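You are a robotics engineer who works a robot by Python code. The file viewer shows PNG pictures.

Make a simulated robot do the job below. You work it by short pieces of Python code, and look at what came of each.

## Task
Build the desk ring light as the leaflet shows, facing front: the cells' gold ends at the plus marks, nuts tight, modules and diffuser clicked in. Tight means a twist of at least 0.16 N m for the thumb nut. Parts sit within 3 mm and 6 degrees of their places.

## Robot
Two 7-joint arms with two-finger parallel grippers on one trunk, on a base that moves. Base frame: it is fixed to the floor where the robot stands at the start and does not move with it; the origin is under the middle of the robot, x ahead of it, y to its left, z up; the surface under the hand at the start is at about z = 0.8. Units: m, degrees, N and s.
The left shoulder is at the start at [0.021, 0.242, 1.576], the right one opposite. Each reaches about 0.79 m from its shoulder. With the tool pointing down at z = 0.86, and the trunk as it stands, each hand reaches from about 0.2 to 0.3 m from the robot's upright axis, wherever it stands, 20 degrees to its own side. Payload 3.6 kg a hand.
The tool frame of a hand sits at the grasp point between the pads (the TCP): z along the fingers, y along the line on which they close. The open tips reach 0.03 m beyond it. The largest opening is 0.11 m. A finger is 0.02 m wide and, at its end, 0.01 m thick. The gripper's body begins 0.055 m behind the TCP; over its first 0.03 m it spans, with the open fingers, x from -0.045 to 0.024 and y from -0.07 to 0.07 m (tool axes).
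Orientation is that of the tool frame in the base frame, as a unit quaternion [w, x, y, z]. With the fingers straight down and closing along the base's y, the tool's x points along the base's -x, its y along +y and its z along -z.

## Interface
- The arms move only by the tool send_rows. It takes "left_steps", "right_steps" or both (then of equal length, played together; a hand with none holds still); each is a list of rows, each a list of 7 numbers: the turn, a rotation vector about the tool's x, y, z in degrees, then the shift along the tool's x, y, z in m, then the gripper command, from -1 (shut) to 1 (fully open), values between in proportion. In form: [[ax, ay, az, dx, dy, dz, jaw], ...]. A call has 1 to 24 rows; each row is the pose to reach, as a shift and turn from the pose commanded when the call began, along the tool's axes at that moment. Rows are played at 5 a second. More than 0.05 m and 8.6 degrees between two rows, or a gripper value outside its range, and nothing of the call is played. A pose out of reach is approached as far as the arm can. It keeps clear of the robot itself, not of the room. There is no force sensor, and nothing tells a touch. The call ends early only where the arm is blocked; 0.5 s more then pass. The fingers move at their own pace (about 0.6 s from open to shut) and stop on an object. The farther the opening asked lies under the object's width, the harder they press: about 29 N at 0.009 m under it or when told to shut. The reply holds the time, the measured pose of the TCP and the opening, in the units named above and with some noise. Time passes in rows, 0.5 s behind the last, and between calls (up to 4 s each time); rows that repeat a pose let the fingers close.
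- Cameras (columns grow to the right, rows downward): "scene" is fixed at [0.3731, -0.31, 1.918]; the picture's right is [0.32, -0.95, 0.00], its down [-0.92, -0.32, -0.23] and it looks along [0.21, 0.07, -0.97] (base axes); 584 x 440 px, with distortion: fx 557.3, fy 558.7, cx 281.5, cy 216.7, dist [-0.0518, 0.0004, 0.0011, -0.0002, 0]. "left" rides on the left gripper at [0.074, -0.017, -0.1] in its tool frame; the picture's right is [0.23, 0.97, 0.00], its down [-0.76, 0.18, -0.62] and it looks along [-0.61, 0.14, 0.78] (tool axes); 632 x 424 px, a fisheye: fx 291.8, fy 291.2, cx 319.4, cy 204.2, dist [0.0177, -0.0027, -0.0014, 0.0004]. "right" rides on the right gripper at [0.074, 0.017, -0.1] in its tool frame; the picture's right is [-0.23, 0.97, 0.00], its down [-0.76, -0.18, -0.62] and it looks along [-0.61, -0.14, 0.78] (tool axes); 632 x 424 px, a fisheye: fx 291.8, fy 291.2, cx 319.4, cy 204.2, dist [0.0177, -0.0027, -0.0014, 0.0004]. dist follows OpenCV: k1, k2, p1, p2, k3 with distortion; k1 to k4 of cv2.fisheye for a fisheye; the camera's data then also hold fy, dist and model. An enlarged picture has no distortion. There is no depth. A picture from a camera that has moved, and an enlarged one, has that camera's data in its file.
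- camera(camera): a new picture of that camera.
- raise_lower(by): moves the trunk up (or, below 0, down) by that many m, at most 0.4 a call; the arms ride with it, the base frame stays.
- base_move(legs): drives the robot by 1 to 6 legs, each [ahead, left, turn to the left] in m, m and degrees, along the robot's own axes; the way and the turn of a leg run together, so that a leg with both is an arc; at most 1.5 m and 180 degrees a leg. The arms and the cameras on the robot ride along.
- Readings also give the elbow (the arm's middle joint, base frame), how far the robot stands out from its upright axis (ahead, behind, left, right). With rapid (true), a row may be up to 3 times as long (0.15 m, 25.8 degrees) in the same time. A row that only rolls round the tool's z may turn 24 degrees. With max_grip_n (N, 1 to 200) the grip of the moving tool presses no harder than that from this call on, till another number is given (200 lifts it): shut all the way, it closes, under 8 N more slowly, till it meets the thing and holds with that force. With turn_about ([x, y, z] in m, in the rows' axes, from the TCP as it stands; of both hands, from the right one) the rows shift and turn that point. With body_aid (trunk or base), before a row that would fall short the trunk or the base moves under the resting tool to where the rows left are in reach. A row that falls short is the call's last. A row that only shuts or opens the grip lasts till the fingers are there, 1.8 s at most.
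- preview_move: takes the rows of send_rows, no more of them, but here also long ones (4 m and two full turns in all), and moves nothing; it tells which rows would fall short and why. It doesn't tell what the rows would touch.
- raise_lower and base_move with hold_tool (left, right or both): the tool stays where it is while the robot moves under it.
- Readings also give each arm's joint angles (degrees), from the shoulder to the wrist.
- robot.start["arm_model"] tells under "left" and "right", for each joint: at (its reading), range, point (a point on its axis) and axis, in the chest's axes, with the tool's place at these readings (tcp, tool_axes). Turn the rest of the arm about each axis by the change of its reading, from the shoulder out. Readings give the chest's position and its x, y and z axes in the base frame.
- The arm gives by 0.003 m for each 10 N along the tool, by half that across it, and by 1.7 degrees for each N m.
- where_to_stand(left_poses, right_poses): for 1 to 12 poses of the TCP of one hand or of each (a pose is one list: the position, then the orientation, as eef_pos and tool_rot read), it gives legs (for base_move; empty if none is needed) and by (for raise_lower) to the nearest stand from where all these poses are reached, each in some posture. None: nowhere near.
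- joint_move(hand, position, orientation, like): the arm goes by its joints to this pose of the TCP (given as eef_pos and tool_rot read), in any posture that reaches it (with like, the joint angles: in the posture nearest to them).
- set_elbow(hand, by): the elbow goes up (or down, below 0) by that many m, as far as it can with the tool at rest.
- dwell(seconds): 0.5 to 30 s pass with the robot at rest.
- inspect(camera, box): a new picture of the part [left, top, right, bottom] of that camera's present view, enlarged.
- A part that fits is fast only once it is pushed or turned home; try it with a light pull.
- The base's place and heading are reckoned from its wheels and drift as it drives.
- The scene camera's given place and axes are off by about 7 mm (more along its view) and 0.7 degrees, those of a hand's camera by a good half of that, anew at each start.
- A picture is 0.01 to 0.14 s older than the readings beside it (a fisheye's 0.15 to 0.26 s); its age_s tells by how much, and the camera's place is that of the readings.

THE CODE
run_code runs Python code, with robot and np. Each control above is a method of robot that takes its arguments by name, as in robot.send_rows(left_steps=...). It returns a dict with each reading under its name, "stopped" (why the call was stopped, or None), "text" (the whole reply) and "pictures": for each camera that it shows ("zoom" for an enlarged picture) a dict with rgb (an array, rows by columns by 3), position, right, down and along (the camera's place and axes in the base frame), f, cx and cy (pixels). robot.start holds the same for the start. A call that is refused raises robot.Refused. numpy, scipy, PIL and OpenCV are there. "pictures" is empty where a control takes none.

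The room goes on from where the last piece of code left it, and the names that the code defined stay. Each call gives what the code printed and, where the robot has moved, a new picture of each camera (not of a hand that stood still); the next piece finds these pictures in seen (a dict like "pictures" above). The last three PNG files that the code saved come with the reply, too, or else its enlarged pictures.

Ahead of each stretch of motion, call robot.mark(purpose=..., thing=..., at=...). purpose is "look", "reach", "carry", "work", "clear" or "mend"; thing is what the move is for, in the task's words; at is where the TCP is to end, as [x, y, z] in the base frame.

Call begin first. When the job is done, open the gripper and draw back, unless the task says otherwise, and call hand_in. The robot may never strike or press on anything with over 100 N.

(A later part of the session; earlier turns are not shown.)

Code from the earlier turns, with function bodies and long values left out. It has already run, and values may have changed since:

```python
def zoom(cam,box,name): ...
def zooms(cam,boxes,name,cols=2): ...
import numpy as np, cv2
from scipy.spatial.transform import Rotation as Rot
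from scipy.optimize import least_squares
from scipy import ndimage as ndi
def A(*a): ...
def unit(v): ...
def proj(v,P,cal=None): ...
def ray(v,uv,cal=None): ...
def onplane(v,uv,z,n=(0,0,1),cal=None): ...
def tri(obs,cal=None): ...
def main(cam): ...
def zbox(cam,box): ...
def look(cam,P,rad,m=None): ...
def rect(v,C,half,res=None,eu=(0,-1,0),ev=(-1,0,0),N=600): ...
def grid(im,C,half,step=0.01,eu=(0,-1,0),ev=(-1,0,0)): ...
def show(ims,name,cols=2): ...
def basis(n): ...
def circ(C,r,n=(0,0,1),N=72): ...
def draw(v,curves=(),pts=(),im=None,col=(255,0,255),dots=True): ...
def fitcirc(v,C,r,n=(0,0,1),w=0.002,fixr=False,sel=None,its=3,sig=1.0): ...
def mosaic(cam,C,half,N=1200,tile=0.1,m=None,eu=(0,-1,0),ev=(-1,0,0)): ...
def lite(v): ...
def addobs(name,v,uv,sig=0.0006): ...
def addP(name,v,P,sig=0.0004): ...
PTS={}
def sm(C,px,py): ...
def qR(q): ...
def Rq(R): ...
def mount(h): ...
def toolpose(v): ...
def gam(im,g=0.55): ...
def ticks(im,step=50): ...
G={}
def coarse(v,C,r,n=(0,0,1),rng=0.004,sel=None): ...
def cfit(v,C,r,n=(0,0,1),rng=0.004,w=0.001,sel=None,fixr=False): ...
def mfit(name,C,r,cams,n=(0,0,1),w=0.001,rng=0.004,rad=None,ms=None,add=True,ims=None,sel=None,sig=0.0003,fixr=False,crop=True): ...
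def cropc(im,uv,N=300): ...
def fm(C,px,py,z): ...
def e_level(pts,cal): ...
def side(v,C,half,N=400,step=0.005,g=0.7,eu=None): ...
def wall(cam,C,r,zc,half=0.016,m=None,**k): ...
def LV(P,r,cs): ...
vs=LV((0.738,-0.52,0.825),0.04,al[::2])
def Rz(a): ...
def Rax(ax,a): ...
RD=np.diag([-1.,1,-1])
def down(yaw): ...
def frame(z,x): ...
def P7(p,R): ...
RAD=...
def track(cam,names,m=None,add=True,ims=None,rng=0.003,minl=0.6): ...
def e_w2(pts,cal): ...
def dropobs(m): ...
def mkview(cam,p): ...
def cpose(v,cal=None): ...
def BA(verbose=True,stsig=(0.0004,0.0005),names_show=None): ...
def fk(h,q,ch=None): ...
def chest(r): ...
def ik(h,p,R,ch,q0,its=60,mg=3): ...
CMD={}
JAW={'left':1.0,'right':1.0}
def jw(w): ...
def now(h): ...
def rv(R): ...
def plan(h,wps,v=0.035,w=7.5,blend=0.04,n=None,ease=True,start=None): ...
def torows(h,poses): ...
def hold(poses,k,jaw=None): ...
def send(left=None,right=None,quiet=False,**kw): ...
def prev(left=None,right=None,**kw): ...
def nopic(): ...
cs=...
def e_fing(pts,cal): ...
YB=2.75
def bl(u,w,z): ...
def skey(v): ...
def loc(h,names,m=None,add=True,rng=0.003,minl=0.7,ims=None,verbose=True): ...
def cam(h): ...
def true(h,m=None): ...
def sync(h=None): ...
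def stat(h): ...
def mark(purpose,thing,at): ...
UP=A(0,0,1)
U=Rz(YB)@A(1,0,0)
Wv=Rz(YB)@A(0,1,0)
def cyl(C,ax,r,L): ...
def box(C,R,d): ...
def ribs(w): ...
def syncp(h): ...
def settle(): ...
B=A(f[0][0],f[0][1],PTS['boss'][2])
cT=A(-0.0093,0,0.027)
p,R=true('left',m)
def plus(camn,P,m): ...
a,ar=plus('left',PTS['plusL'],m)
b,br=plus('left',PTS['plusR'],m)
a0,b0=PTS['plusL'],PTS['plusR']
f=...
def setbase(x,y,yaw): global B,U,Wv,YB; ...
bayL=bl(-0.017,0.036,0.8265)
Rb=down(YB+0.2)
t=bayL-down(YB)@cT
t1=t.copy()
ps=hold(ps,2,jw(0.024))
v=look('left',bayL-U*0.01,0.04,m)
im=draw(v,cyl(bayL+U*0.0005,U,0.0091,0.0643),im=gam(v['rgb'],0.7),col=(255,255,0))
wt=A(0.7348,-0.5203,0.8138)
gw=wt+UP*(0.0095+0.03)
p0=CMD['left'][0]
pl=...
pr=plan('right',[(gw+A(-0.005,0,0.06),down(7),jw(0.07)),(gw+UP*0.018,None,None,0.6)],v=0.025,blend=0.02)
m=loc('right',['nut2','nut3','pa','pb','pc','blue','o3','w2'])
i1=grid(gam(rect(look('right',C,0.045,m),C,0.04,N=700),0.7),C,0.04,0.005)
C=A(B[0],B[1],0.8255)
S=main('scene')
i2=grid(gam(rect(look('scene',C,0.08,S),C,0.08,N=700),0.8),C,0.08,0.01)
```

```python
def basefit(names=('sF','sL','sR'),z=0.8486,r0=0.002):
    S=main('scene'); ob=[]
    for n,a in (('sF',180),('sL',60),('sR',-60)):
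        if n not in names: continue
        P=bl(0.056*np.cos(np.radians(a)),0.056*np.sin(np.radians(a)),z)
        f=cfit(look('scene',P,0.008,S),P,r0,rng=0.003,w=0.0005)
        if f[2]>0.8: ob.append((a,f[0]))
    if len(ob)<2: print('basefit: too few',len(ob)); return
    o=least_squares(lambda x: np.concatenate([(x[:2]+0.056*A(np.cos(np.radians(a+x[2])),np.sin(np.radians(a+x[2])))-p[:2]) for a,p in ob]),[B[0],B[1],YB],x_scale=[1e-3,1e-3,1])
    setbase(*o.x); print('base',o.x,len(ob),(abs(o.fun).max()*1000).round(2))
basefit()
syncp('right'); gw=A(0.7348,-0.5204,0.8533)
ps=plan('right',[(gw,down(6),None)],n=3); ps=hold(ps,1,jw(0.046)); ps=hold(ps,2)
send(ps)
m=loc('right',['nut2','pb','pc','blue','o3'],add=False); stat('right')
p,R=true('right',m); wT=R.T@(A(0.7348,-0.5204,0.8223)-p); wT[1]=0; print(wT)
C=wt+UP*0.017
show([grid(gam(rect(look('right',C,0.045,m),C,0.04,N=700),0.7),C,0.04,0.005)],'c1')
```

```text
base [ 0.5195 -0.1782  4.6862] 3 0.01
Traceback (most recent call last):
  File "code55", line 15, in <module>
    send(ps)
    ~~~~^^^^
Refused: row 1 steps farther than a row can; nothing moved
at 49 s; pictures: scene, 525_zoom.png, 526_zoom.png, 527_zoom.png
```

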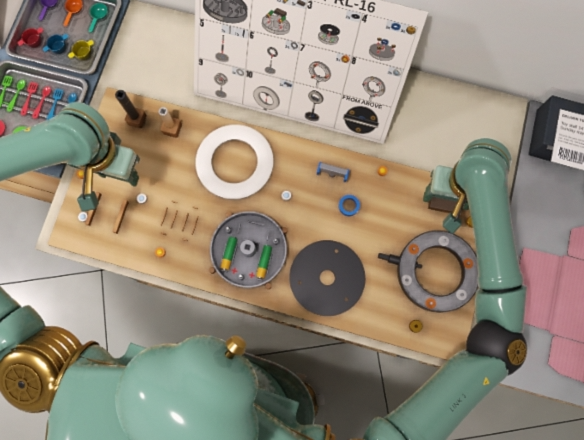

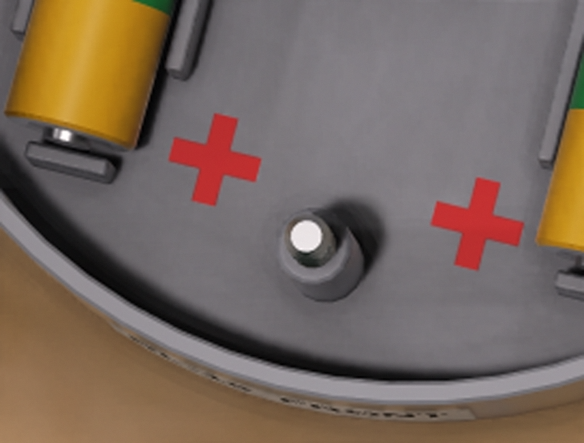

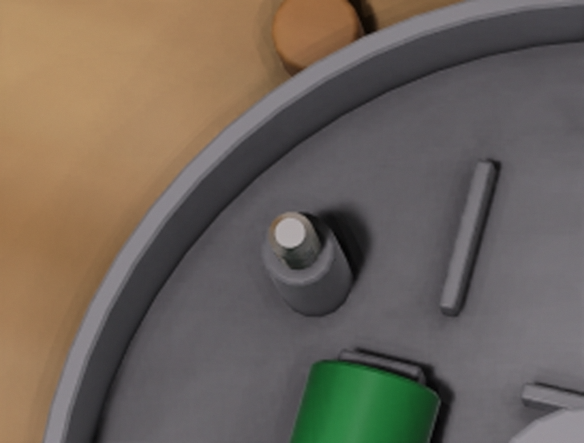

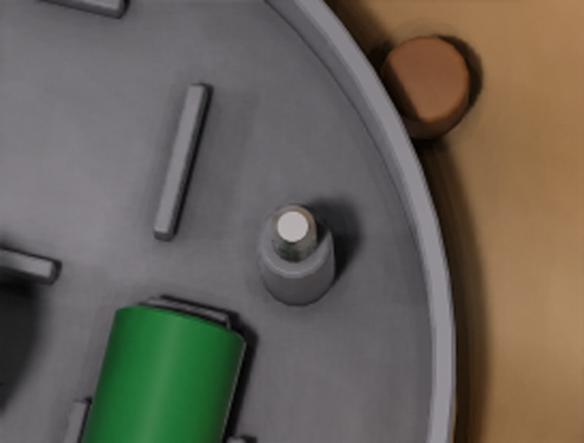

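```python
print(CMD, JAW); print(np.array([np.r_[q[0],q[2]] for q in ps])); print(np.array(torows('right',ps)))
```

```text
{'left': (array([0.56, 0.08, 0.96]), array([[-0.9986, -0.0523,  0.    ],
       [-0.0523,  0.9986,  0.    ],
       [ 0.    ,  0.    , -1.    ]])), 'right': (array([ 0.7335, -0.5206,  0.8709]), array([[-0.9925, -0.1219,  0.    ],
       [-0.1219,  0.9925,  0.    ],
       [ 0.    ,  0.    , -1.    ]]))} {'left': -0.09090909090909083, 'right': 0.27272727272727293}
[[ 0.7339 -0.5205  0.8651  0.2727]
 [ 0.7344 -0.5205  0.8592  0.2727]
 [ 0.7348 -0.5204  0.8533  0.2727]
 [ 0.7348 -0.5204  0.8533 -0.1636]
 [ 0.7348 -0.5204  0.8533 -0.1636]
 [ 0.7348 -0.5204  0.8533 -0.1636]]
[[ 0.      0.      0.3333 -0.0004  0.      0.0059  0.2727]
 [ 0.      0.      0.6667 -0.0009  0.      0.0118  0.2727]
 [ 0.      0.      1.     -0.0013  0.      0.0176  0.2727]
 [ 0.      0.      1.     -0.0013  0.      0.0176 -0.1636]
 [ 0.      0.      1.     -0.0013  0.      0.0176 -0.1636]
 [ 0.      0.      1.     -0.0013  0.      0.0176 -0.1636]]
at 49 s; pictures: none, as the robot has not moved
```

```python
send(right=ps)
m=loc('right',['nut2','pb','pc','blue','o3'],add=False); stat('right')
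p,R=true('right',m); wT=R.T@(A(0.7348,-0.5204,0.8223)-p); wT[1]=0; print(wT)
C=wt+UP*0.017
show([grid(gam(rect(look('right',C,0.045,m),C,0.04,N=700),0.7),C,0.04,0.005)],'c1')
```

```text
right t 51.2 at [ 0.7363 -0.5213  0.8545] err [ 1.5 -0.9  1.2] [-0.17  0.12 -0.21] open 0.0556 q [83.7, 36.6, -56.0, 71.8, 113.7, -130.0, 68.2] elb [0.475, -0.6259, 0.9885]
loc right off [-0.8  0.4  0.5] [0.02 0.01 0.02] nut2 0.06 pb 0.06 pc 0.14 blue 0.21 o3 0.12
right t 51.2 at [ 0.7357 -0.5204  0.854 ] err [0.9 0.  0.7] [-0.16  0.13 -0.19] open 0.0556 q [83.7, 36.6, -56.0, 71.8, 113.7, -130.0, 68.2] elb [0.475, -0.6259, 0.9885]
[0.0008 0.     0.0317]
at 51 s; pictures: scene, right, c1.png
```

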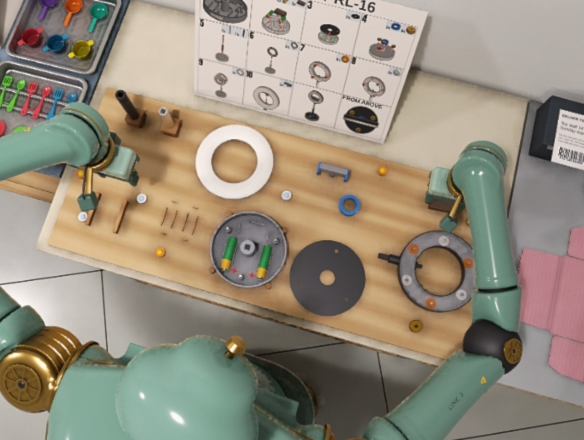

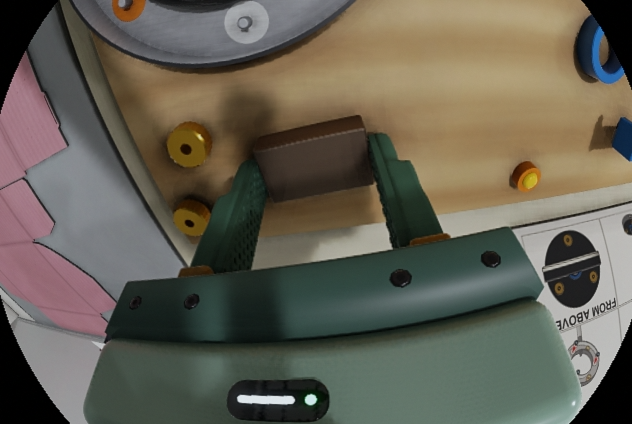

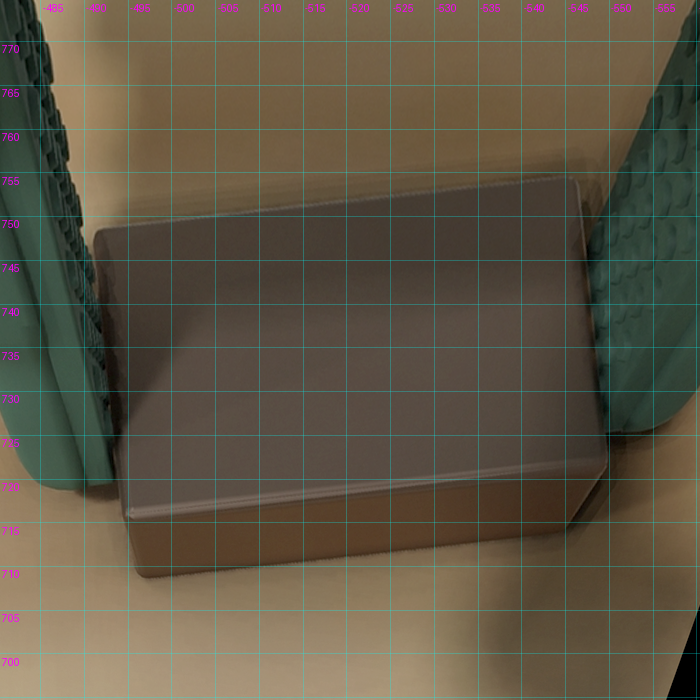

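```python
syncp('right'); p0=CMD['right'][0]
bayW=bl(0.037,0,0.8173+0.0085); Rb=down(YB); t=bayW-Rb@wT
mark('carry','weight',t)
ps=plan('right',[(p0+UP*0.02,None,None,0.5),(A(p0[0]-0.02,p0[1]+0.02,0.915),None,None),(A(t[0]+0.01,t[1]-0.02,0.92),Rb,None),(t+UP*0.045,Rb,None,0.7),(t+UP*0.013,Rb,None,0.5)],v=0.035,blend=0.02)
prev(right=ps); send(right=ps,quiet=True); settle()
ims=[]
m=loc('right',['o1','w1','w2','blue','nut1','o3','pa','pf','boss'],rng=0.005,ims=ims,minl=0.6); stat('right')
p,R=true('right',m)
def wribs():
    out=[]
    for du,dw,d in ((0,0.0295,(0.021,0.002,0.008)),(0,-0.0295,(0.021,0.002,0.008)),(0.0186,0,(0.002,0.034,0.008)),(-0.0186,0,(0.002,0.034,0.008))):
        out+=box(bl(0.037+du,dw,0.8173+0.004),Rz(YB),d)
    return out
v=look('right',bayW+UP*0.01,0.04,m)
im=draw(v,wribs(),im=gam(v['rgb'],0.7),dots=False); im=draw(v,box(p+R@wT,R,(0.034,0.0556,0.017)),im=im,col=(255,255,0),dots=False)
show([im],'c1')
```

```text
17 rows: every row is in reach
loc right off [-0.3 -0.2  1. ] [ 0.03  0.02 -0.01] o1 0.02 w1 0.12 w2 0.25 boss 0.17
right t 55.4 at [ 0.5567 -0.1751  0.8718] err [-0.5 -0.1  1.3] [-0.21  0.02 -0.03] open 0.0556 q [95.3, 5.4, -81.1, 97.5, 124.0, -123.3, 128.6] elb [0.5291, -0.4569, 1.0192]
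at 55 s; pictures: scene, right, c1.png
```

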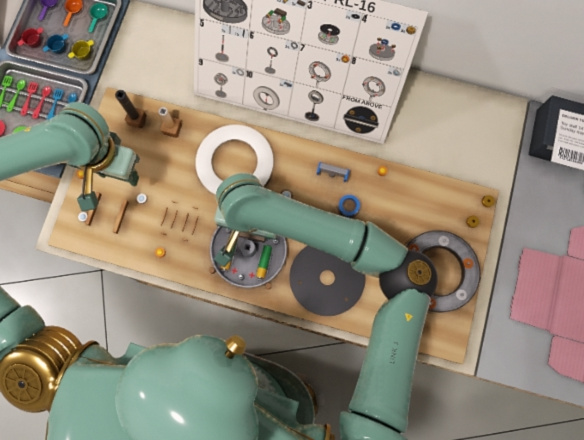

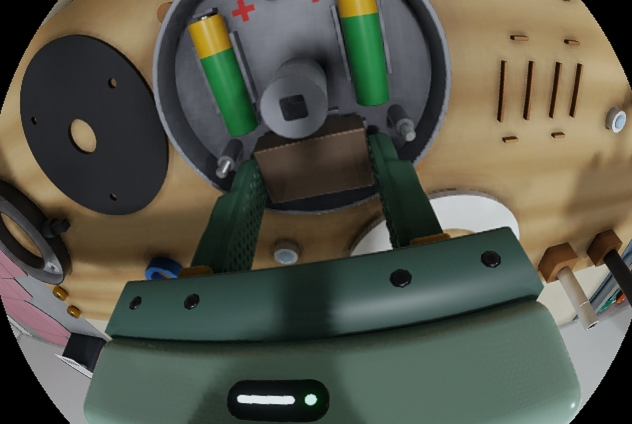

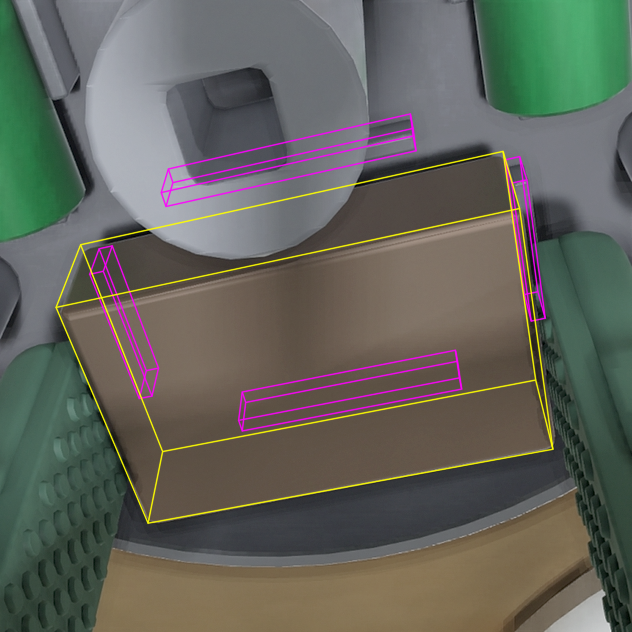

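```python
syncp('right')
send(right=hold(plan('right',[(t+UP*0.0003,None,None)],n=4,ease=False),1),quiet=True); settle()
m=loc('right',['o1','w1','w2','blue'],rng=0.004,minl=0.6,add=False); stat('right')
p,R=true('right',m)
v=look('right',bayW+UP*0.01,0.04,m)
im=draw(v,wribs(),im=gam(v['rgb'],0.7),dots=False); im=draw(v,box(bayW,Rz(YB),(0.034,0.0556,0.017)),im=im,col=(255,255,0),dots=False)
show([im,gam(v['rgb'],0.6)],'c1')
```

```text
loc right off [-1.6 -1.4  0.2] [ 0.   -0.    0.01] o1 0.09 w1 0.09
right t 57.1 at [ 0.5577 -0.1743  0.8577] err [ 0.5  0.7 -0.2] [-0.15  0.09 -0.03] open 0.0556 q [93.3, 5.3, -81.5, 96.8, 121.3, -122.4, 127.2] elb [0.529, -0.4598, 1.0108]
at 57 s; pictures: scene, right, c1.png
```

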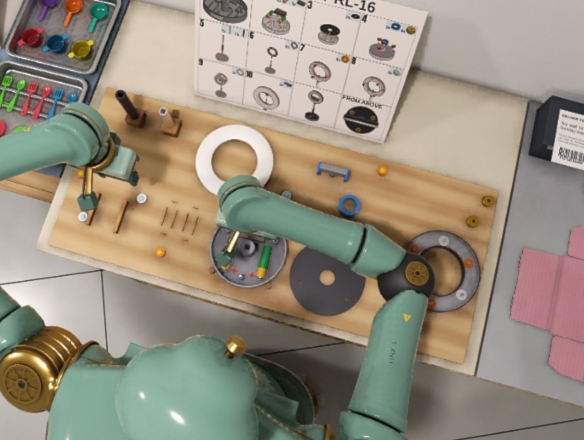

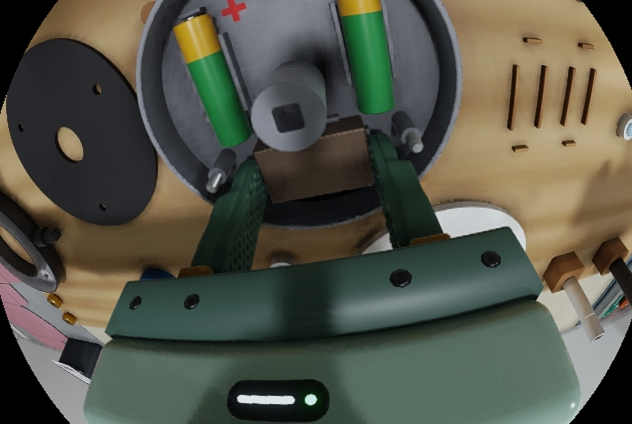

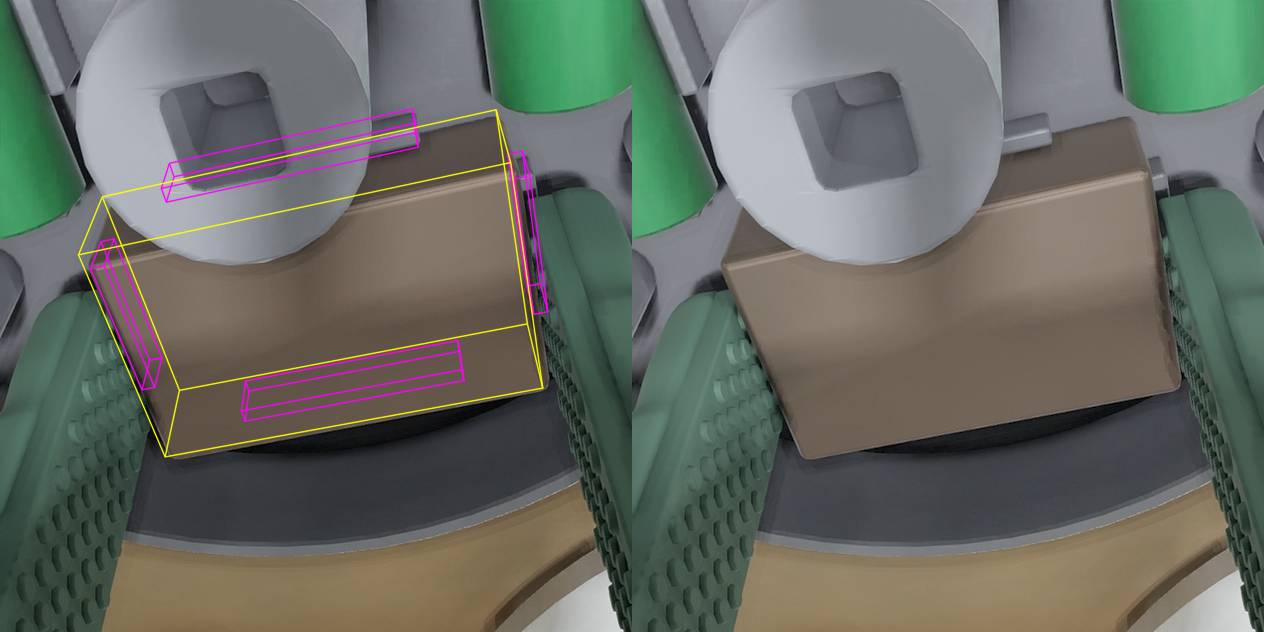

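```python
S=main('scene'); CV=A(0.5168,-0.3417,0.8178); ims=[]
f=cfit(look('right',CV,0.085,m),CV,0.075,rng=0.003); print(f)
f=cfit(look('scene',CV,0.085,S),CV,0.075,rng=0.003); print(f); CV=f[0]
H=[]
for a in (-1,119,239):
    P=CV+Rz(a)@A(0.056,0,0); v=look('scene',P,0.008,S); f=cfit(v,P,0.0034,rng=0.002,w=0.0006); H.append(f[0]); print(a,f)
ims=[wall('right',CV,0.075,0.816,0.006,m=m,step=0.001,g=0.5),wall('right',CV,-0.0145,0.816,0.006,m=m,step=0.001,g=0.5)]
v=look('right',CV,0.02,m); ims.append(gam(v['rgb'],0.5))
show(ims,'c1',3)
```

```text
(array([ 0.5172, -0.3428,  0.8178]), np.float64(0.07501609069303455), np.float64(0.7833333333333333), 0.23241437476463422)
(array([ 0.5175, -0.3423,  0.8178]), np.float64(0.07484932140130171), np.float64(0.8), 0.15235806581615494)
-1 (array([ 0.5717, -0.345 ,  0.8178]), np.float64(0.0034392877556399105), np.float64(0.35), 0.0500530933455878)
119 (array([ 0.4903, -0.2937,  0.8178]), np.float64(0.0033739666176806605), np.float64(0.725), 0.0479881163237163)
239 (array([ 0.4885, -0.3902,  0.8178]), np.float64(0.0033212045280808906), np.float64(0.6083333333333333), 0.05203981086986081)
at 57 s; pictures: c1.png
```

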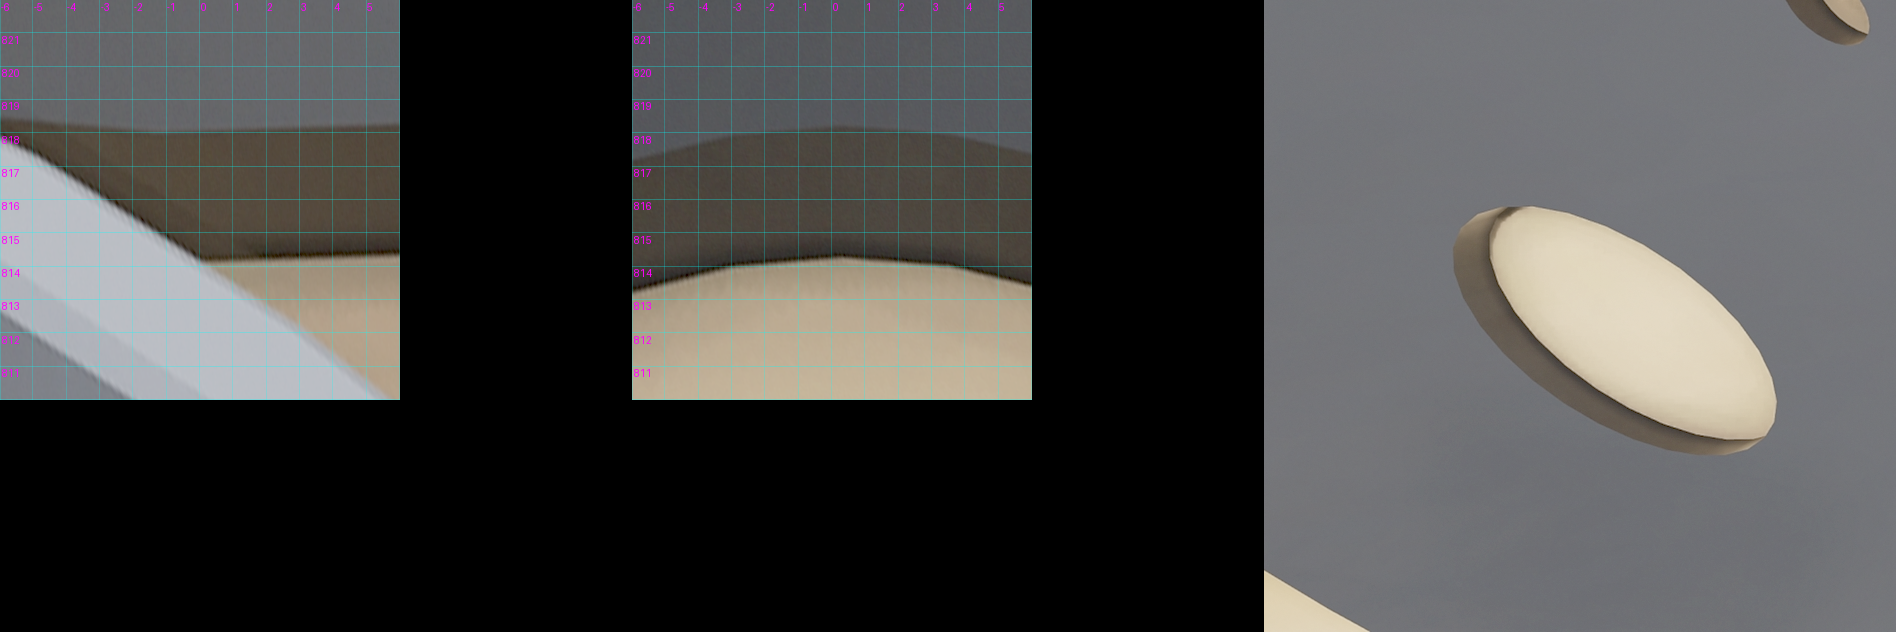

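```python
CV=A(0.5174,-0.3425,0.8181); Rc=down(4.7); gc=CV+Rc@A(0,-0.04275,0); gc[2]=0.8453
mark('clear','weight',CMD['right'][0]+UP*0.05)
p0=CMD['right'][0]
send(right=hold([(p0,CMD['right'][1],jw(0.062))],1),quiet=True)
mark('reach','cover',gc)
ps=plan('right',[(p0+UP*0.02,None,None,0.5),(A(p0[0],p0[1],0.915),None,None),(A(gc[0],gc[1],0.91),Rc,jw(0.0755)),(gc+UP*0.007,None,None,0.6)],v=0.035,blend=0.015)
send(right=ps,quiet=True); settle()
RAD['cv']=0.075; PTS['cv']=CV.copy()
m=loc('right',['nut1','pa','pf','pe','pb','blue','w2','o1','cv'],rng=0.004,minl=0.6,add=False); stat('right')
basefit()
v=look('right',CV,0.025,m); S=main('scene')
C=A(B[0],B[1],0.8343)
show([gam(v['rgb'],0.5),grid(gam(rect(look('scene',C,0.08,S),C,0.08,N=632),0.8),C,0.08,0.01)],'c1')
```

```text
loc right off [ 0.  -2.2  0.3] [-0.   -0.    0.01] nut1 0.03 cv 0.02
right t 61.3 at [ 0.5218 -0.3846  0.852 ] err [ 0.9  0.5 -0.3] [-0.   -0.    0.03] open 0.0745 q [85.5, 45.3, -74.4, 129.0, 123.1, -123.8, 119.1] elb [0.4448, -0.6602, 0.9998]
base [ 0.5195 -0.1776  4.9312] 3 0.02
at 61 s; pictures: scene, right, c1.png
```

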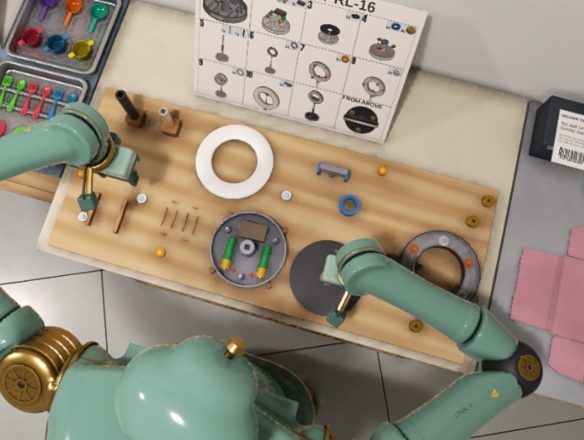

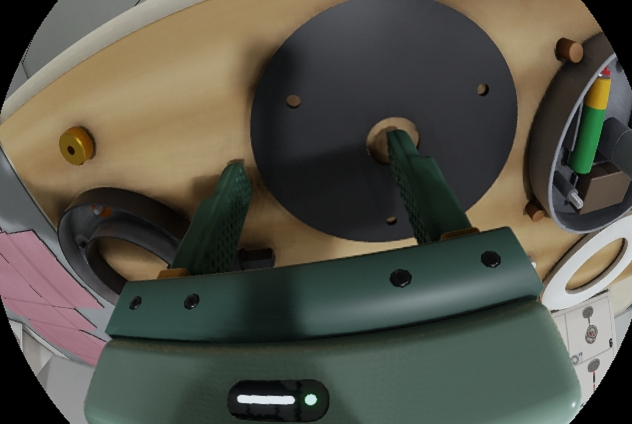

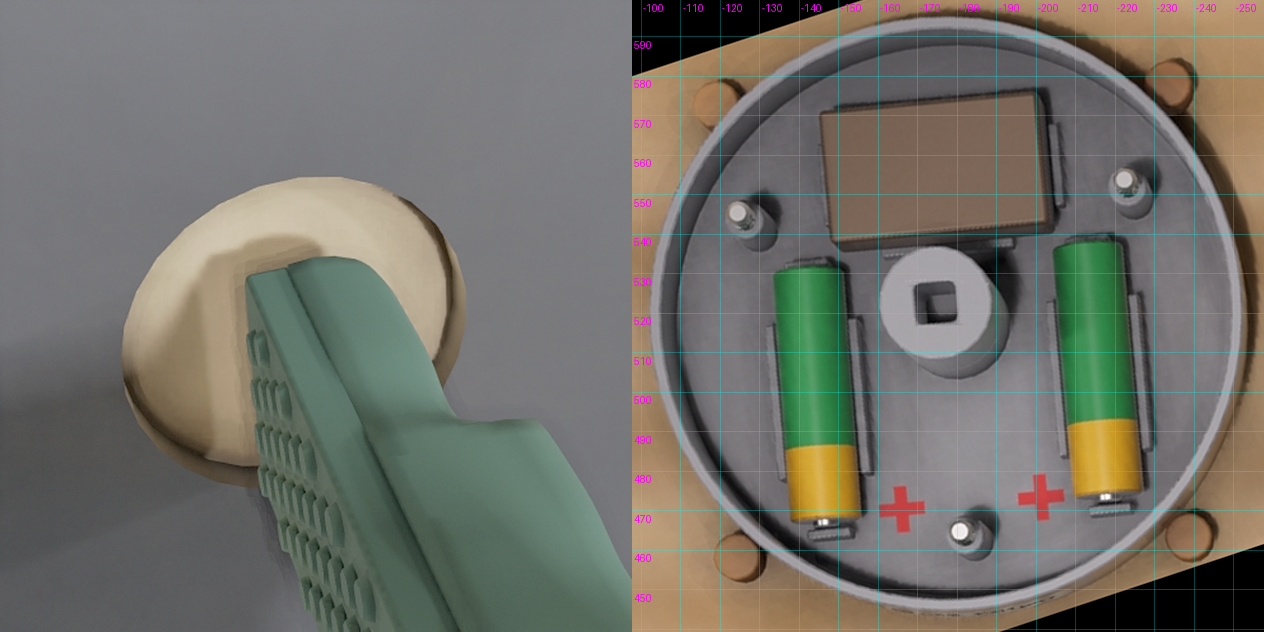

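```python
ims=[]
for n,a in (('cvA',-0.9),('cvB',119.1),('cvC',239.1)):
    PTS[n]=CV+Rz(a)@A(0.056,0,0); RAD[n]=0.0035
    v=look('right',PTS[n],0.008,m); f=cfit(v,PTS[n],0.0035,rng=0.0015,w=0.0005); print(n,f[0]-PTS[n],f[1:]); ims.append(cropc(draw(v,[circ(f[0],f[1],N=24)]),proj(v,circ(f[0],0.006))))
m=loc('right',['nut1','cv','cvB','cvC','cvA'],rng=0.002,minl=0.5,add=False); stat('right')
syncp('right')
send(right=plan('right',[(gc,None,None)],n=2),quiet=True); settle()
m=loc('right',['nut1','cv','cvB','cvC','cvA'],rng=0.003,minl=0.5,add=False); stat('right')
show(ims,'c1',3)
```

```text
cvA [ 0.     -0.0001  0.    ] (np.float64(0.0035695032994715937), np.float64(0.9083333333333333), 0.026453297443611926)
cvB [0.0003 0.0001 0.    ] (np.float64(0.003569576537998736), np.float64(0.9666666666666667), 0.024989123116738492)
cvC [0.     0.0003 0.    ] (np.float64(0.0035743045414940488), np.float64(0.8083333333333333), 0.015396927181812226)
loc right off [-0.1 -2.3  0.3] [ 0.   -0.    0.03] nut1 0.08 cv 0.11 cvB 0.22 cvC 0.24 cvA 0.10
right t 61.3 at [ 0.5217 -0.3847  0.852 ] err [ 0.8  0.4 -0.3] [ 0.   -0.    0.05] open 0.0745 q [85.5, 45.3, -74.4, 129.0, 123.1, -123.8, 119.1] elb [0.4448, -0.6602, 0.9998]
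loc right off [-0.4 -1.   1.2] [ 0.02 -0.01  0.02] nut1 0.13 cvB 0.16 cvC 0.30 cvA 0.11
right t 62.5 at [ 0.5203 -0.3853  0.8447] err [-0.6 -0.2 -0.6] [-0.08 -0.03  0.07] open 0.0745 q [84.2, 45.5, -74.5, 129.1, 121.5, -123.3, 118.6] elb [0.4434, -0.6623, 0.9931]
at 63 s; pictures: scene, right, c1.png
```

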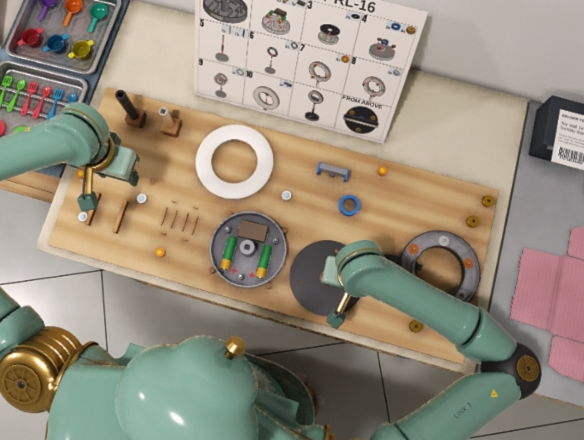

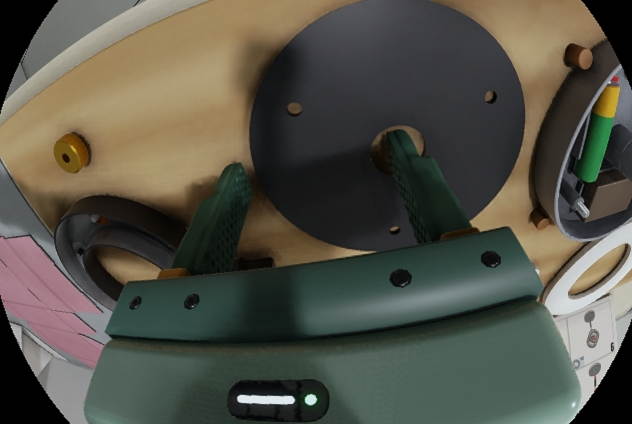

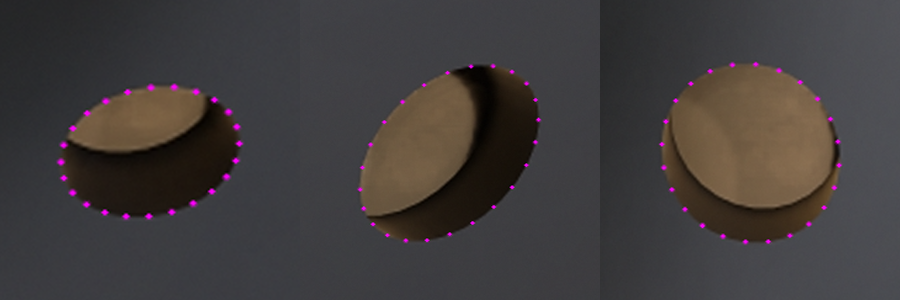

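```python
p0,R0=CMD['right']
mark('carry','cover',bl(0,0,0.893)+down(70.5)@A(0,-0.04275,0))
ps=hold([(p0,R0,jw(0.054))],2); JAW['right']=jw(0.054)
ps+=plan('right',[(p0+UP*0.02,None,None)],n=3,start=(p0,R0))
JAW['right']=jw(0.0755)
send(right=ps,quiet=True); settle(); stat('right')
def rigidfit(v_uv,model,p0,R0,pri=(0.05,0.003)):
    """pose of a rigid part from its points: v_uv list of (view,uv), model list of points"""
    def res(x):
        Rr=Rot.from_rotvec(x[:3]).as_matrix()@R0; out=[x[:3]/pri[0],x[3:]/pri[1]]
        for (v,uv),q in zip(v_uv,model):
            o,d=ray(v,uv); w=p0+x[3:]+Rr@q-o; out.append((w-d*(w@d))/0.00005)
        return np.concatenate(out)
    o=least_squares(res,np.zeros(6),x_scale=1e-3); return p0+o.x[3:],Rot.from_rotvec(o.x[:3]).as_matrix()@R0,np.linalg.norm(o.fun[6:].reshape(-1,3),axis=1)*0.05
def coverfit(m,pc,Rcv,ims=None,cams=('right',)):
    for it in range(2):
        ob=[];md=[]
        for q,r_ in [(Rz(a)@A(0.056,0,0),0.00357) for a in (0,120,240)]+[(A(0,0,0),0.075),(A(0,0,0),0.0145)]:
            P=pc+Rcv@q; v=look(m['cam'],P,r_*1.1+0.004,m); f=cfit(v,P,r_,n=Rcv[:,2],rng=0.002 if it==0 else 0,w=0.0005)
            if f[2]>(0.6 if r_<0.01 else 0.45): ob.append((v,proj(v,f[0]))); md.append(q)
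            if it and ims is not None: ims.append(cropc(draw(v,[circ(f[0],f[1],Rcv[:,2],N=24)]),proj(v,circ(f[0],r_*1.2+0.001))))
            if it: print('  r %.2f inl %.2f'%(f[1]*1000,f[2]),end='')
        pc,Rcv,e=rigidfit(ob,md,pc,Rcv)
    print(' res',e.round(2)); return pc,Rcv
m=cam('right'); p,R=true('right',m); ims=[]
pc,Rcv=coverfit(m,p+R@A(0,0.04275,0.0266),Rz(-0.9),ims)
cvT=R.T@(pc-p); cvR=R.T@Rcv; print(cvT,rv(Rcv),pc)
show(ims,'c1',5)
```

```text
right t 64.9 at [ 0.5217 -0.3858  0.8657] err [ 0.8 -0.7  0.4] [-0.11 -0.07  0.05] open 0.0625 q [88.5, 45.8, -74.9, 129.5, 126.1, -124.0, 119.9] elb [0.4503, -0.6647, 1.0098]
  r 3.57 inl 0.64  r 3.57 inl 1.00  r 3.59 inl 0.93  r 74.89 inl 0.90  r 14.62 inl 0.67 res [0.05 0.05 0.09 0.21 0.11]
[0.0004 0.043  0.0276] [ 0.499  -0.2387 -0.5372] [ 0.5177 -0.3431  0.838 ]
at 65 s; pictures: scene, right, c1.png
```

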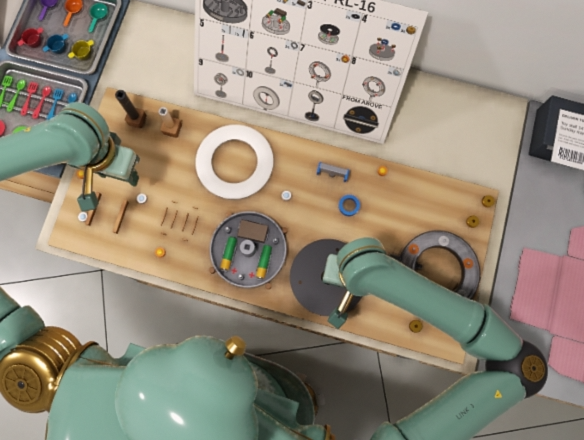

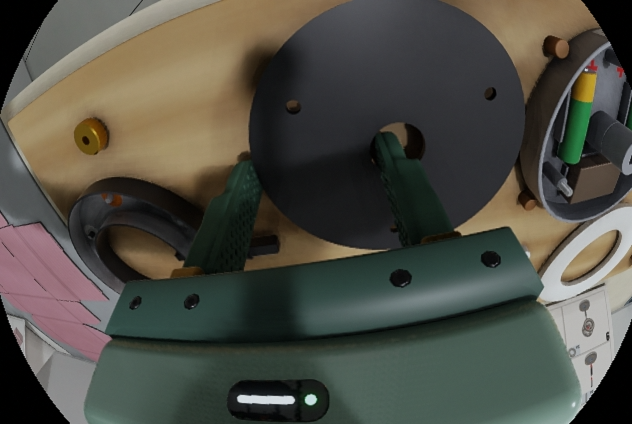

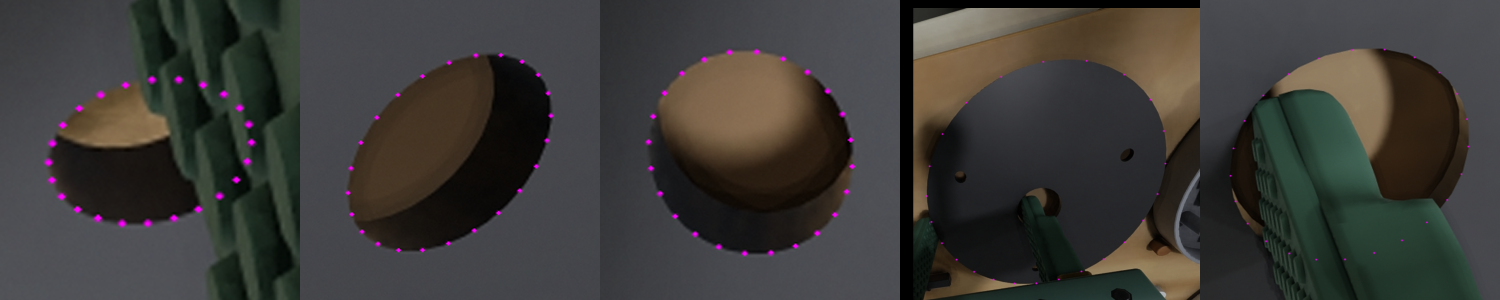

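```python
def toolfor(P,Rp,T,RT):
    """tool pose that puts a held part (T,RT in the tool frame) at (P,Rp)"""
    Rt=Rp@RT.T; return A(P)-Rt@T,Rt
syncp('right'); p0,R0=CMD['right']
t,Rt=toolfor(A(B[0],B[1],0.8591+0.004+0.005),Rz(YB+60),cvT,cvR); print(t,rv(Rt@RD))
ps=plan('right',[(A(p0[0],p0[1],0.91),None,None,0.7),(A(t[0],t[1],0.91),Rt,None),(t,None,None,0.4)],v=0.025,w=6,blend=0.012)
prev(right=ps); send(right=ps,quiet=True); settle()
ims=[]
m=loc('right',['nut1','pa','pf','pe','pb','blue','w2','o1','w1','o2','diffO','o3'],rng=0.005,minl=0.7,add=True); stat('right')
p,R=true('right',m)
pc,Rcv=coverfit(m,p+R@cvT,R@cvR,ims)
print(R.T@(pc-p),pc,rv(Rcv),B,YB)
v=look('right',B,0.022,m)
im=draw(v,[circ(B,0.01395)],im=gam(v['rgb'],0.6))
ml=cam('left'); vl=look('left',B,0.09,ml)
show([im,gam(vl['rgb'],0.7)],'c1')
```

```text
[ 0.5598 -0.1915  0.8961] [-0.65   -0.164  70.2228]
17 rows: every row is in reach
loc right off [-0.2 -0.8  0.2] [-0.02 -0.01  0.03] blue 0.02 w2 0.19 o3 0.16
right t 69.0 at [ 0.5581 -0.1905  0.8948] err [-1.7  1.  -1.4] [ 0.12 -0.11 -0.36] open 0.0625 q [92.5, 6.7, -73.8, 100.2, 130.0, -135.9, 71.0] elb [0.5258, -0.4667, 1.0086]
  r 3.55 inl 0.66  r 3.55 inl 1.00  r 3.62 inl 0.81  r 75.05 inl 0.63  r 14.58 inl 0.63 res [0.06 0.07 0.1  0.24 0.16]
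[0.0004 0.043  0.0276] [ 0.5179 -0.1762  0.8666] [ 0.1476 -0.1158 64.5897] [ 0.5195 -0.1776  0.8591] 4.9312473097279375
at 69 s; pictures: scene, right, c1.png
```

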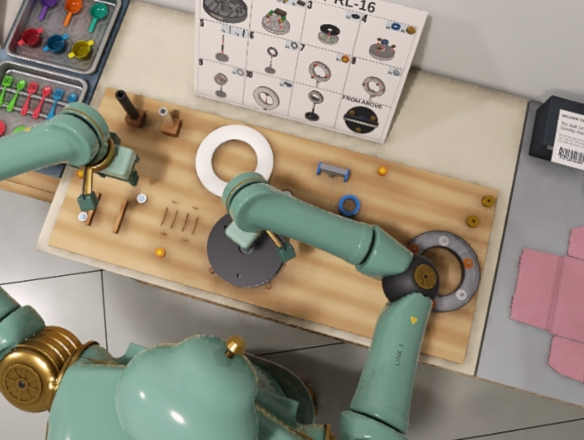

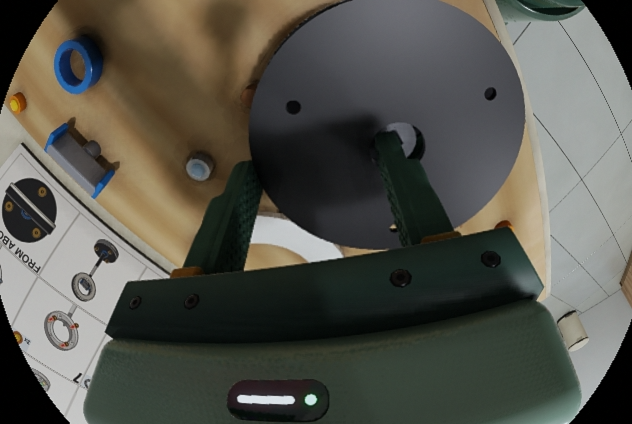

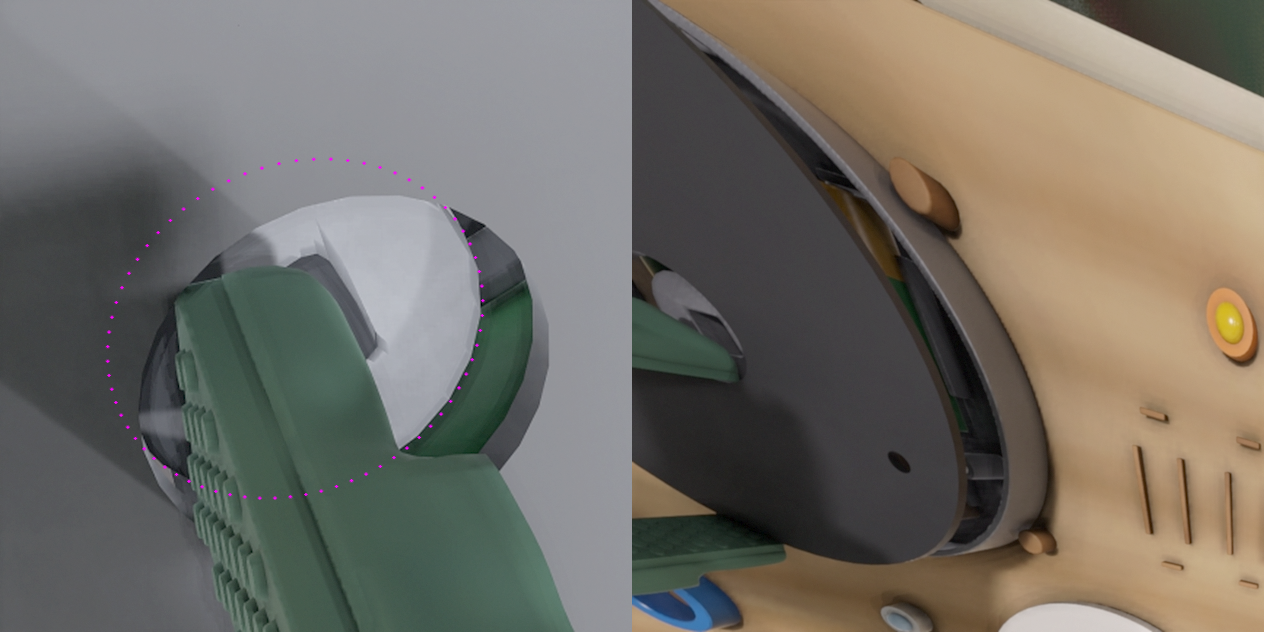

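```python
def nudge(h,dp=(0,0,0),drot=(0,0,0),about=None,n=2,jaw=None,wait=True,**kw):
    """move the commanded pose by dp and turn it by drot (world axes) about a point"""
    p0,R0=CMD[h]; Q=Rot.from_rotvec(A(drot),degrees=True).as_matrix(); pt=true(h)[0]
    d=A(dp)+((Q@(pt-A(about))-(pt-A(about))) if about is not None else 0)
    send(**{h:plan(h,[(p0+d,Q@R0,jaw)],n=n,ease=False)},quiet=True,**kw)
    if wait: settle()
d=A(B[0]-pc[0],B[1]-pc[1],0)*0.8+A(0,0,-0.0022)
nudge('right',d,(-0.1,0.08,0.25),about=pc)
m=loc('right',['blue','w2','o3','diffO'],rng=0.003,minl=0.7,add=False); stat('right')
p,R=true('right',m); pc=p+R@cvT; Rcv=R@cvR; print(pc,rv(Rcv),((pc-B)*1000).round(2))
v=look('right',B,0.022,m)
show([draw(v,[circ(B,0.01395)],im=gam(v['rgb'],0.6))],'c1')
```

```text
loc right off [ 0.7 -0.7 -0.8] [-0.01 -0.01  0.03] blue 0.07 w2 0.18 o3 0.15
right t 70.4 at [ 0.5611 -0.1909  0.8921] err [-0.1  1.4 -1.8] [ 0.04 -0.13 -0.21] open 0.0625 q [92.1, 6.7, -73.7, 99.8, 129.5, -136.1, 70.0] elb [0.5283, -0.4685, 1.0068]
[ 0.5208 -0.177   0.8641] [-0.0839 -0.0084 64.9749] [1.29 0.53 4.97]
at 70 s; pictures: scene, c1.png
```

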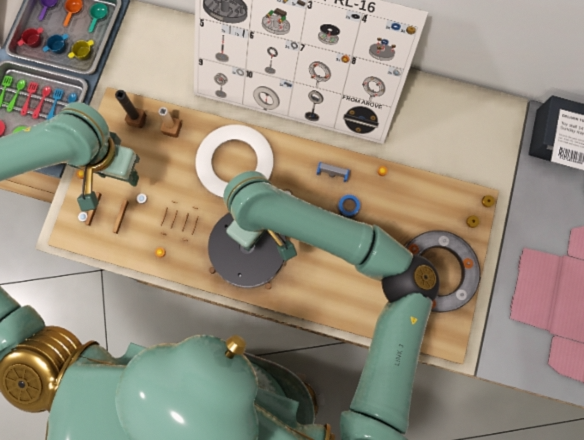

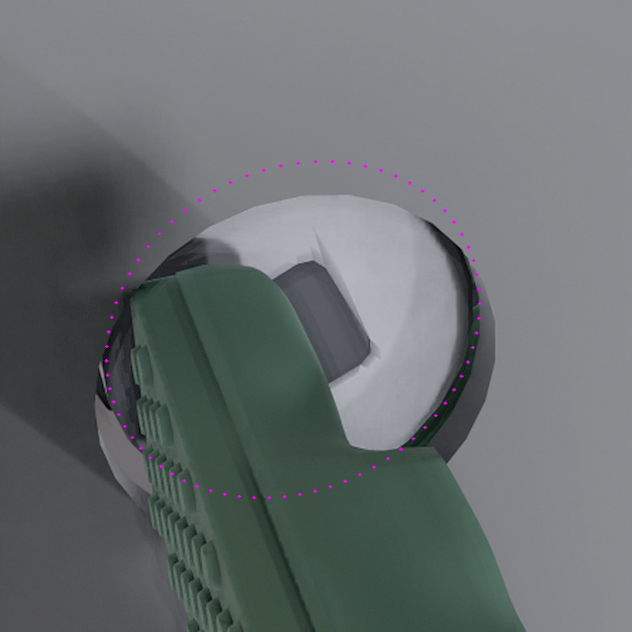

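```python
ml=loc('left',['w1','o2','w3','diffO','w2','blue','o1'],add=True)
S=main('scene')
print('cover by scene',cfit(look('scene',pc,0.085,S),pc,0.075,rng=0.002))
print('cover by left',cfit(look('left',pc,0.085,ml),pc,0.075,rng=0.002,sel=lambda E:E[:,1]<0.3))
for a in (0,120,240):
    P=pc+Rcv@Rz(a)@A(0.056,0,0)
    for c,mm in (('scene',S),('left',ml)):
        f=cfit(look(c,P,0.008,mm),P,0.00357,rng=0.002,w=0.0005); print(a,c,((f[0]-P)*1000).round(2),round(f[2],2))
vl=look('left',B+A(0,0.05,-0.02),0.07,ml); vs=look('scene',B-UP*0.02,0.085,S)
cs=[circ(A(B[0],B[1],0.8388),0.075,N=120),circ(A(B[0],B[1],0.8141),0.075,N=120)]
show([draw(vl,cs,im=gam(vl['rgb'],0.6)),draw(vs,cs,im=gam(vs['rgb'],0.6))],'c1')
P=A(B[0],B[1],0.8141)
print('base foot by left',fitcirc(vl,P,0.075,w=0.0015,fixr=True,sel=lambda E:E[:,1]>0.3),B)
```

```text
loc left off [-0.2 -1.5 -0.3] [ 0.02  0.   -0.04] w1 0.04 o2 0.04 w3 0.02 diffO 0.11 w2 0.08
cover by scene (array([ 0.5201, -0.1774,  0.8641]), np.float64(0.0749571374322127), np.float64(0.7083333333333334), 0.148132448997322)
cover by left (array([ 0.5184, -0.1792,  0.8641]), np.float64(0.07716201566906833), np.float64(0.22535211267605634), 0.2335461572461873)
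0 scene [-0.67 -0.38  0.  ] 0.77
0 left [-0.27 -1.4   0.  ] 0.96
120 scene [-0.71 -0.3   0.  ] 0.72
Traceback (most recent call last):
  File "code66", line 9, in <module>
    f=cfit(look(c,P,0.008,mm),P,0.00357,rng=0.002,w=0.0005); print(a,c,((f[0]-P)*1000).round(2),round(f[2],2))
           ~~~~^^^^^^^^^^^^^^
ValueError: out of view
at 70 s; pictures: 683_zoom.png, 684_zoom.png, 685_zoom.png
```

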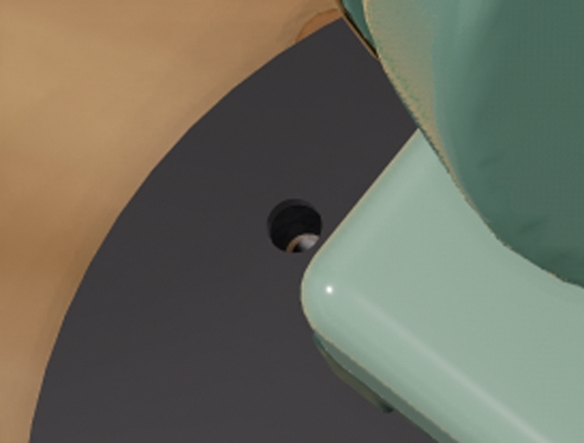

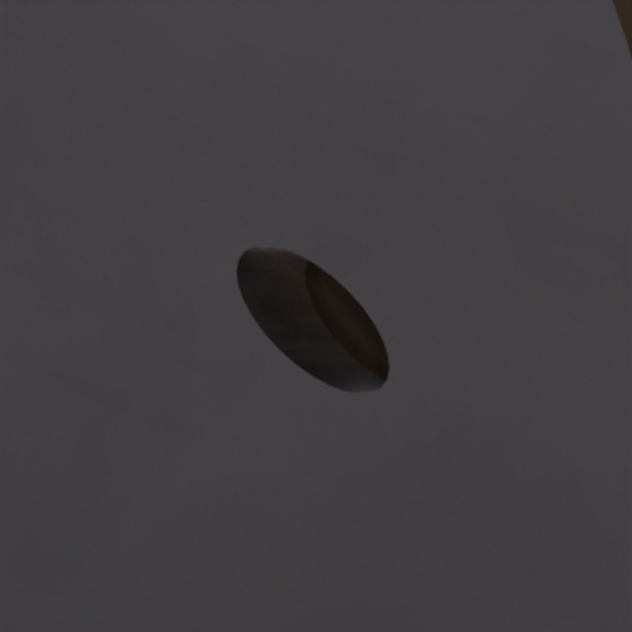

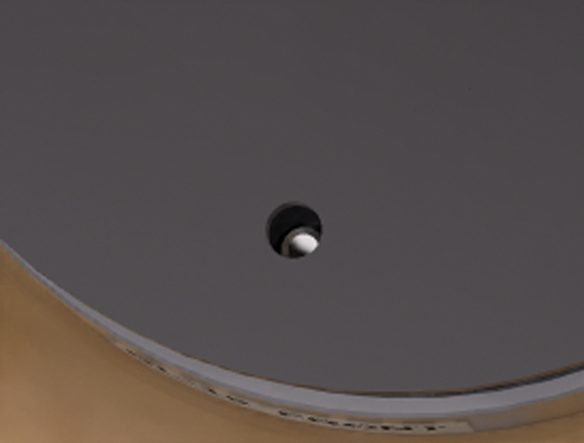

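```python
def coverchk(pc,Rcv):
    S=main('scene'); ml=cam('left'); o=[]
    P=pc+Rcv@A(0.056,0,0)
    for c,mm in (('scene',S),('left',ml)):
        v=look(c,P,0.008,mm); f=cfit(v,P,0.00357,rng=0.003,w=0.0005); o.append((v,proj(v,f[0])))
    X,e=tri(o); z=X[2]
    P=pc+Rcv@Rz(120)@A(0.056,0,0); P[2]=z; Y=cfit(look('scene',P,0.008,S),P,0.00357,rng=0.003,w=0.0005)[0]
    X=onplane(*o[0],z); yaw=np.degrees(np.arctan2(*(X-Y)[[1,0]]))+30; c=X-Rz(yaw)@A(0.056,0,0)
    f=cfit(look('scene',c,0.085,S),c,0.075,rng=0.001)
    print('cover z %.4f'%z,'e',e,'c-B',((c-B)*1000).round(2)[:2],'rim',((f[0]-B)*1000).round(2)[:2],'yaw-60',round(yaw-60,2),'YB',round(YB,2)); return c,Rz(yaw)
pc[2]=0.8649; pc,Rcv=coverchk(pc,Rcv)
nudge('right',(-0.0003,-0.0001,-0.0032))
pc[2]-=0.003; pc,Rcv=coverchk(pc,Rcv); stat('right')
m=cam('right'); v=look('right',B,0.022,m)
show([gam(v['rgb'],0.6),gam(look('left',B,0.02)['rgb'],0.6)],'c1')
```

```text
cover z 0.8649 e [0.15, 0.15] c-B [0.43 0.02] rim [0.49 0.11] yaw-60 4.93 YB 4.93
cover z 0.8615 e [0.07, 0.07] c-B [-0.38 -0.34] rim [-0.34 -0.33] yaw-60 4.92 YB 4.93
right t 71.6 at [ 0.5612 -0.1911  0.8874] err [ 0.3  1.4 -3.3] [ 0.09 -0.25 -0.09] open 0.0625 q [91.6, 6.8, -73.8, 100.1, 129.0, -135.9, 69.9] elb [0.529, -0.4719, 1.0064]
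at 72 s; pictures: scene, right, c1.png
```

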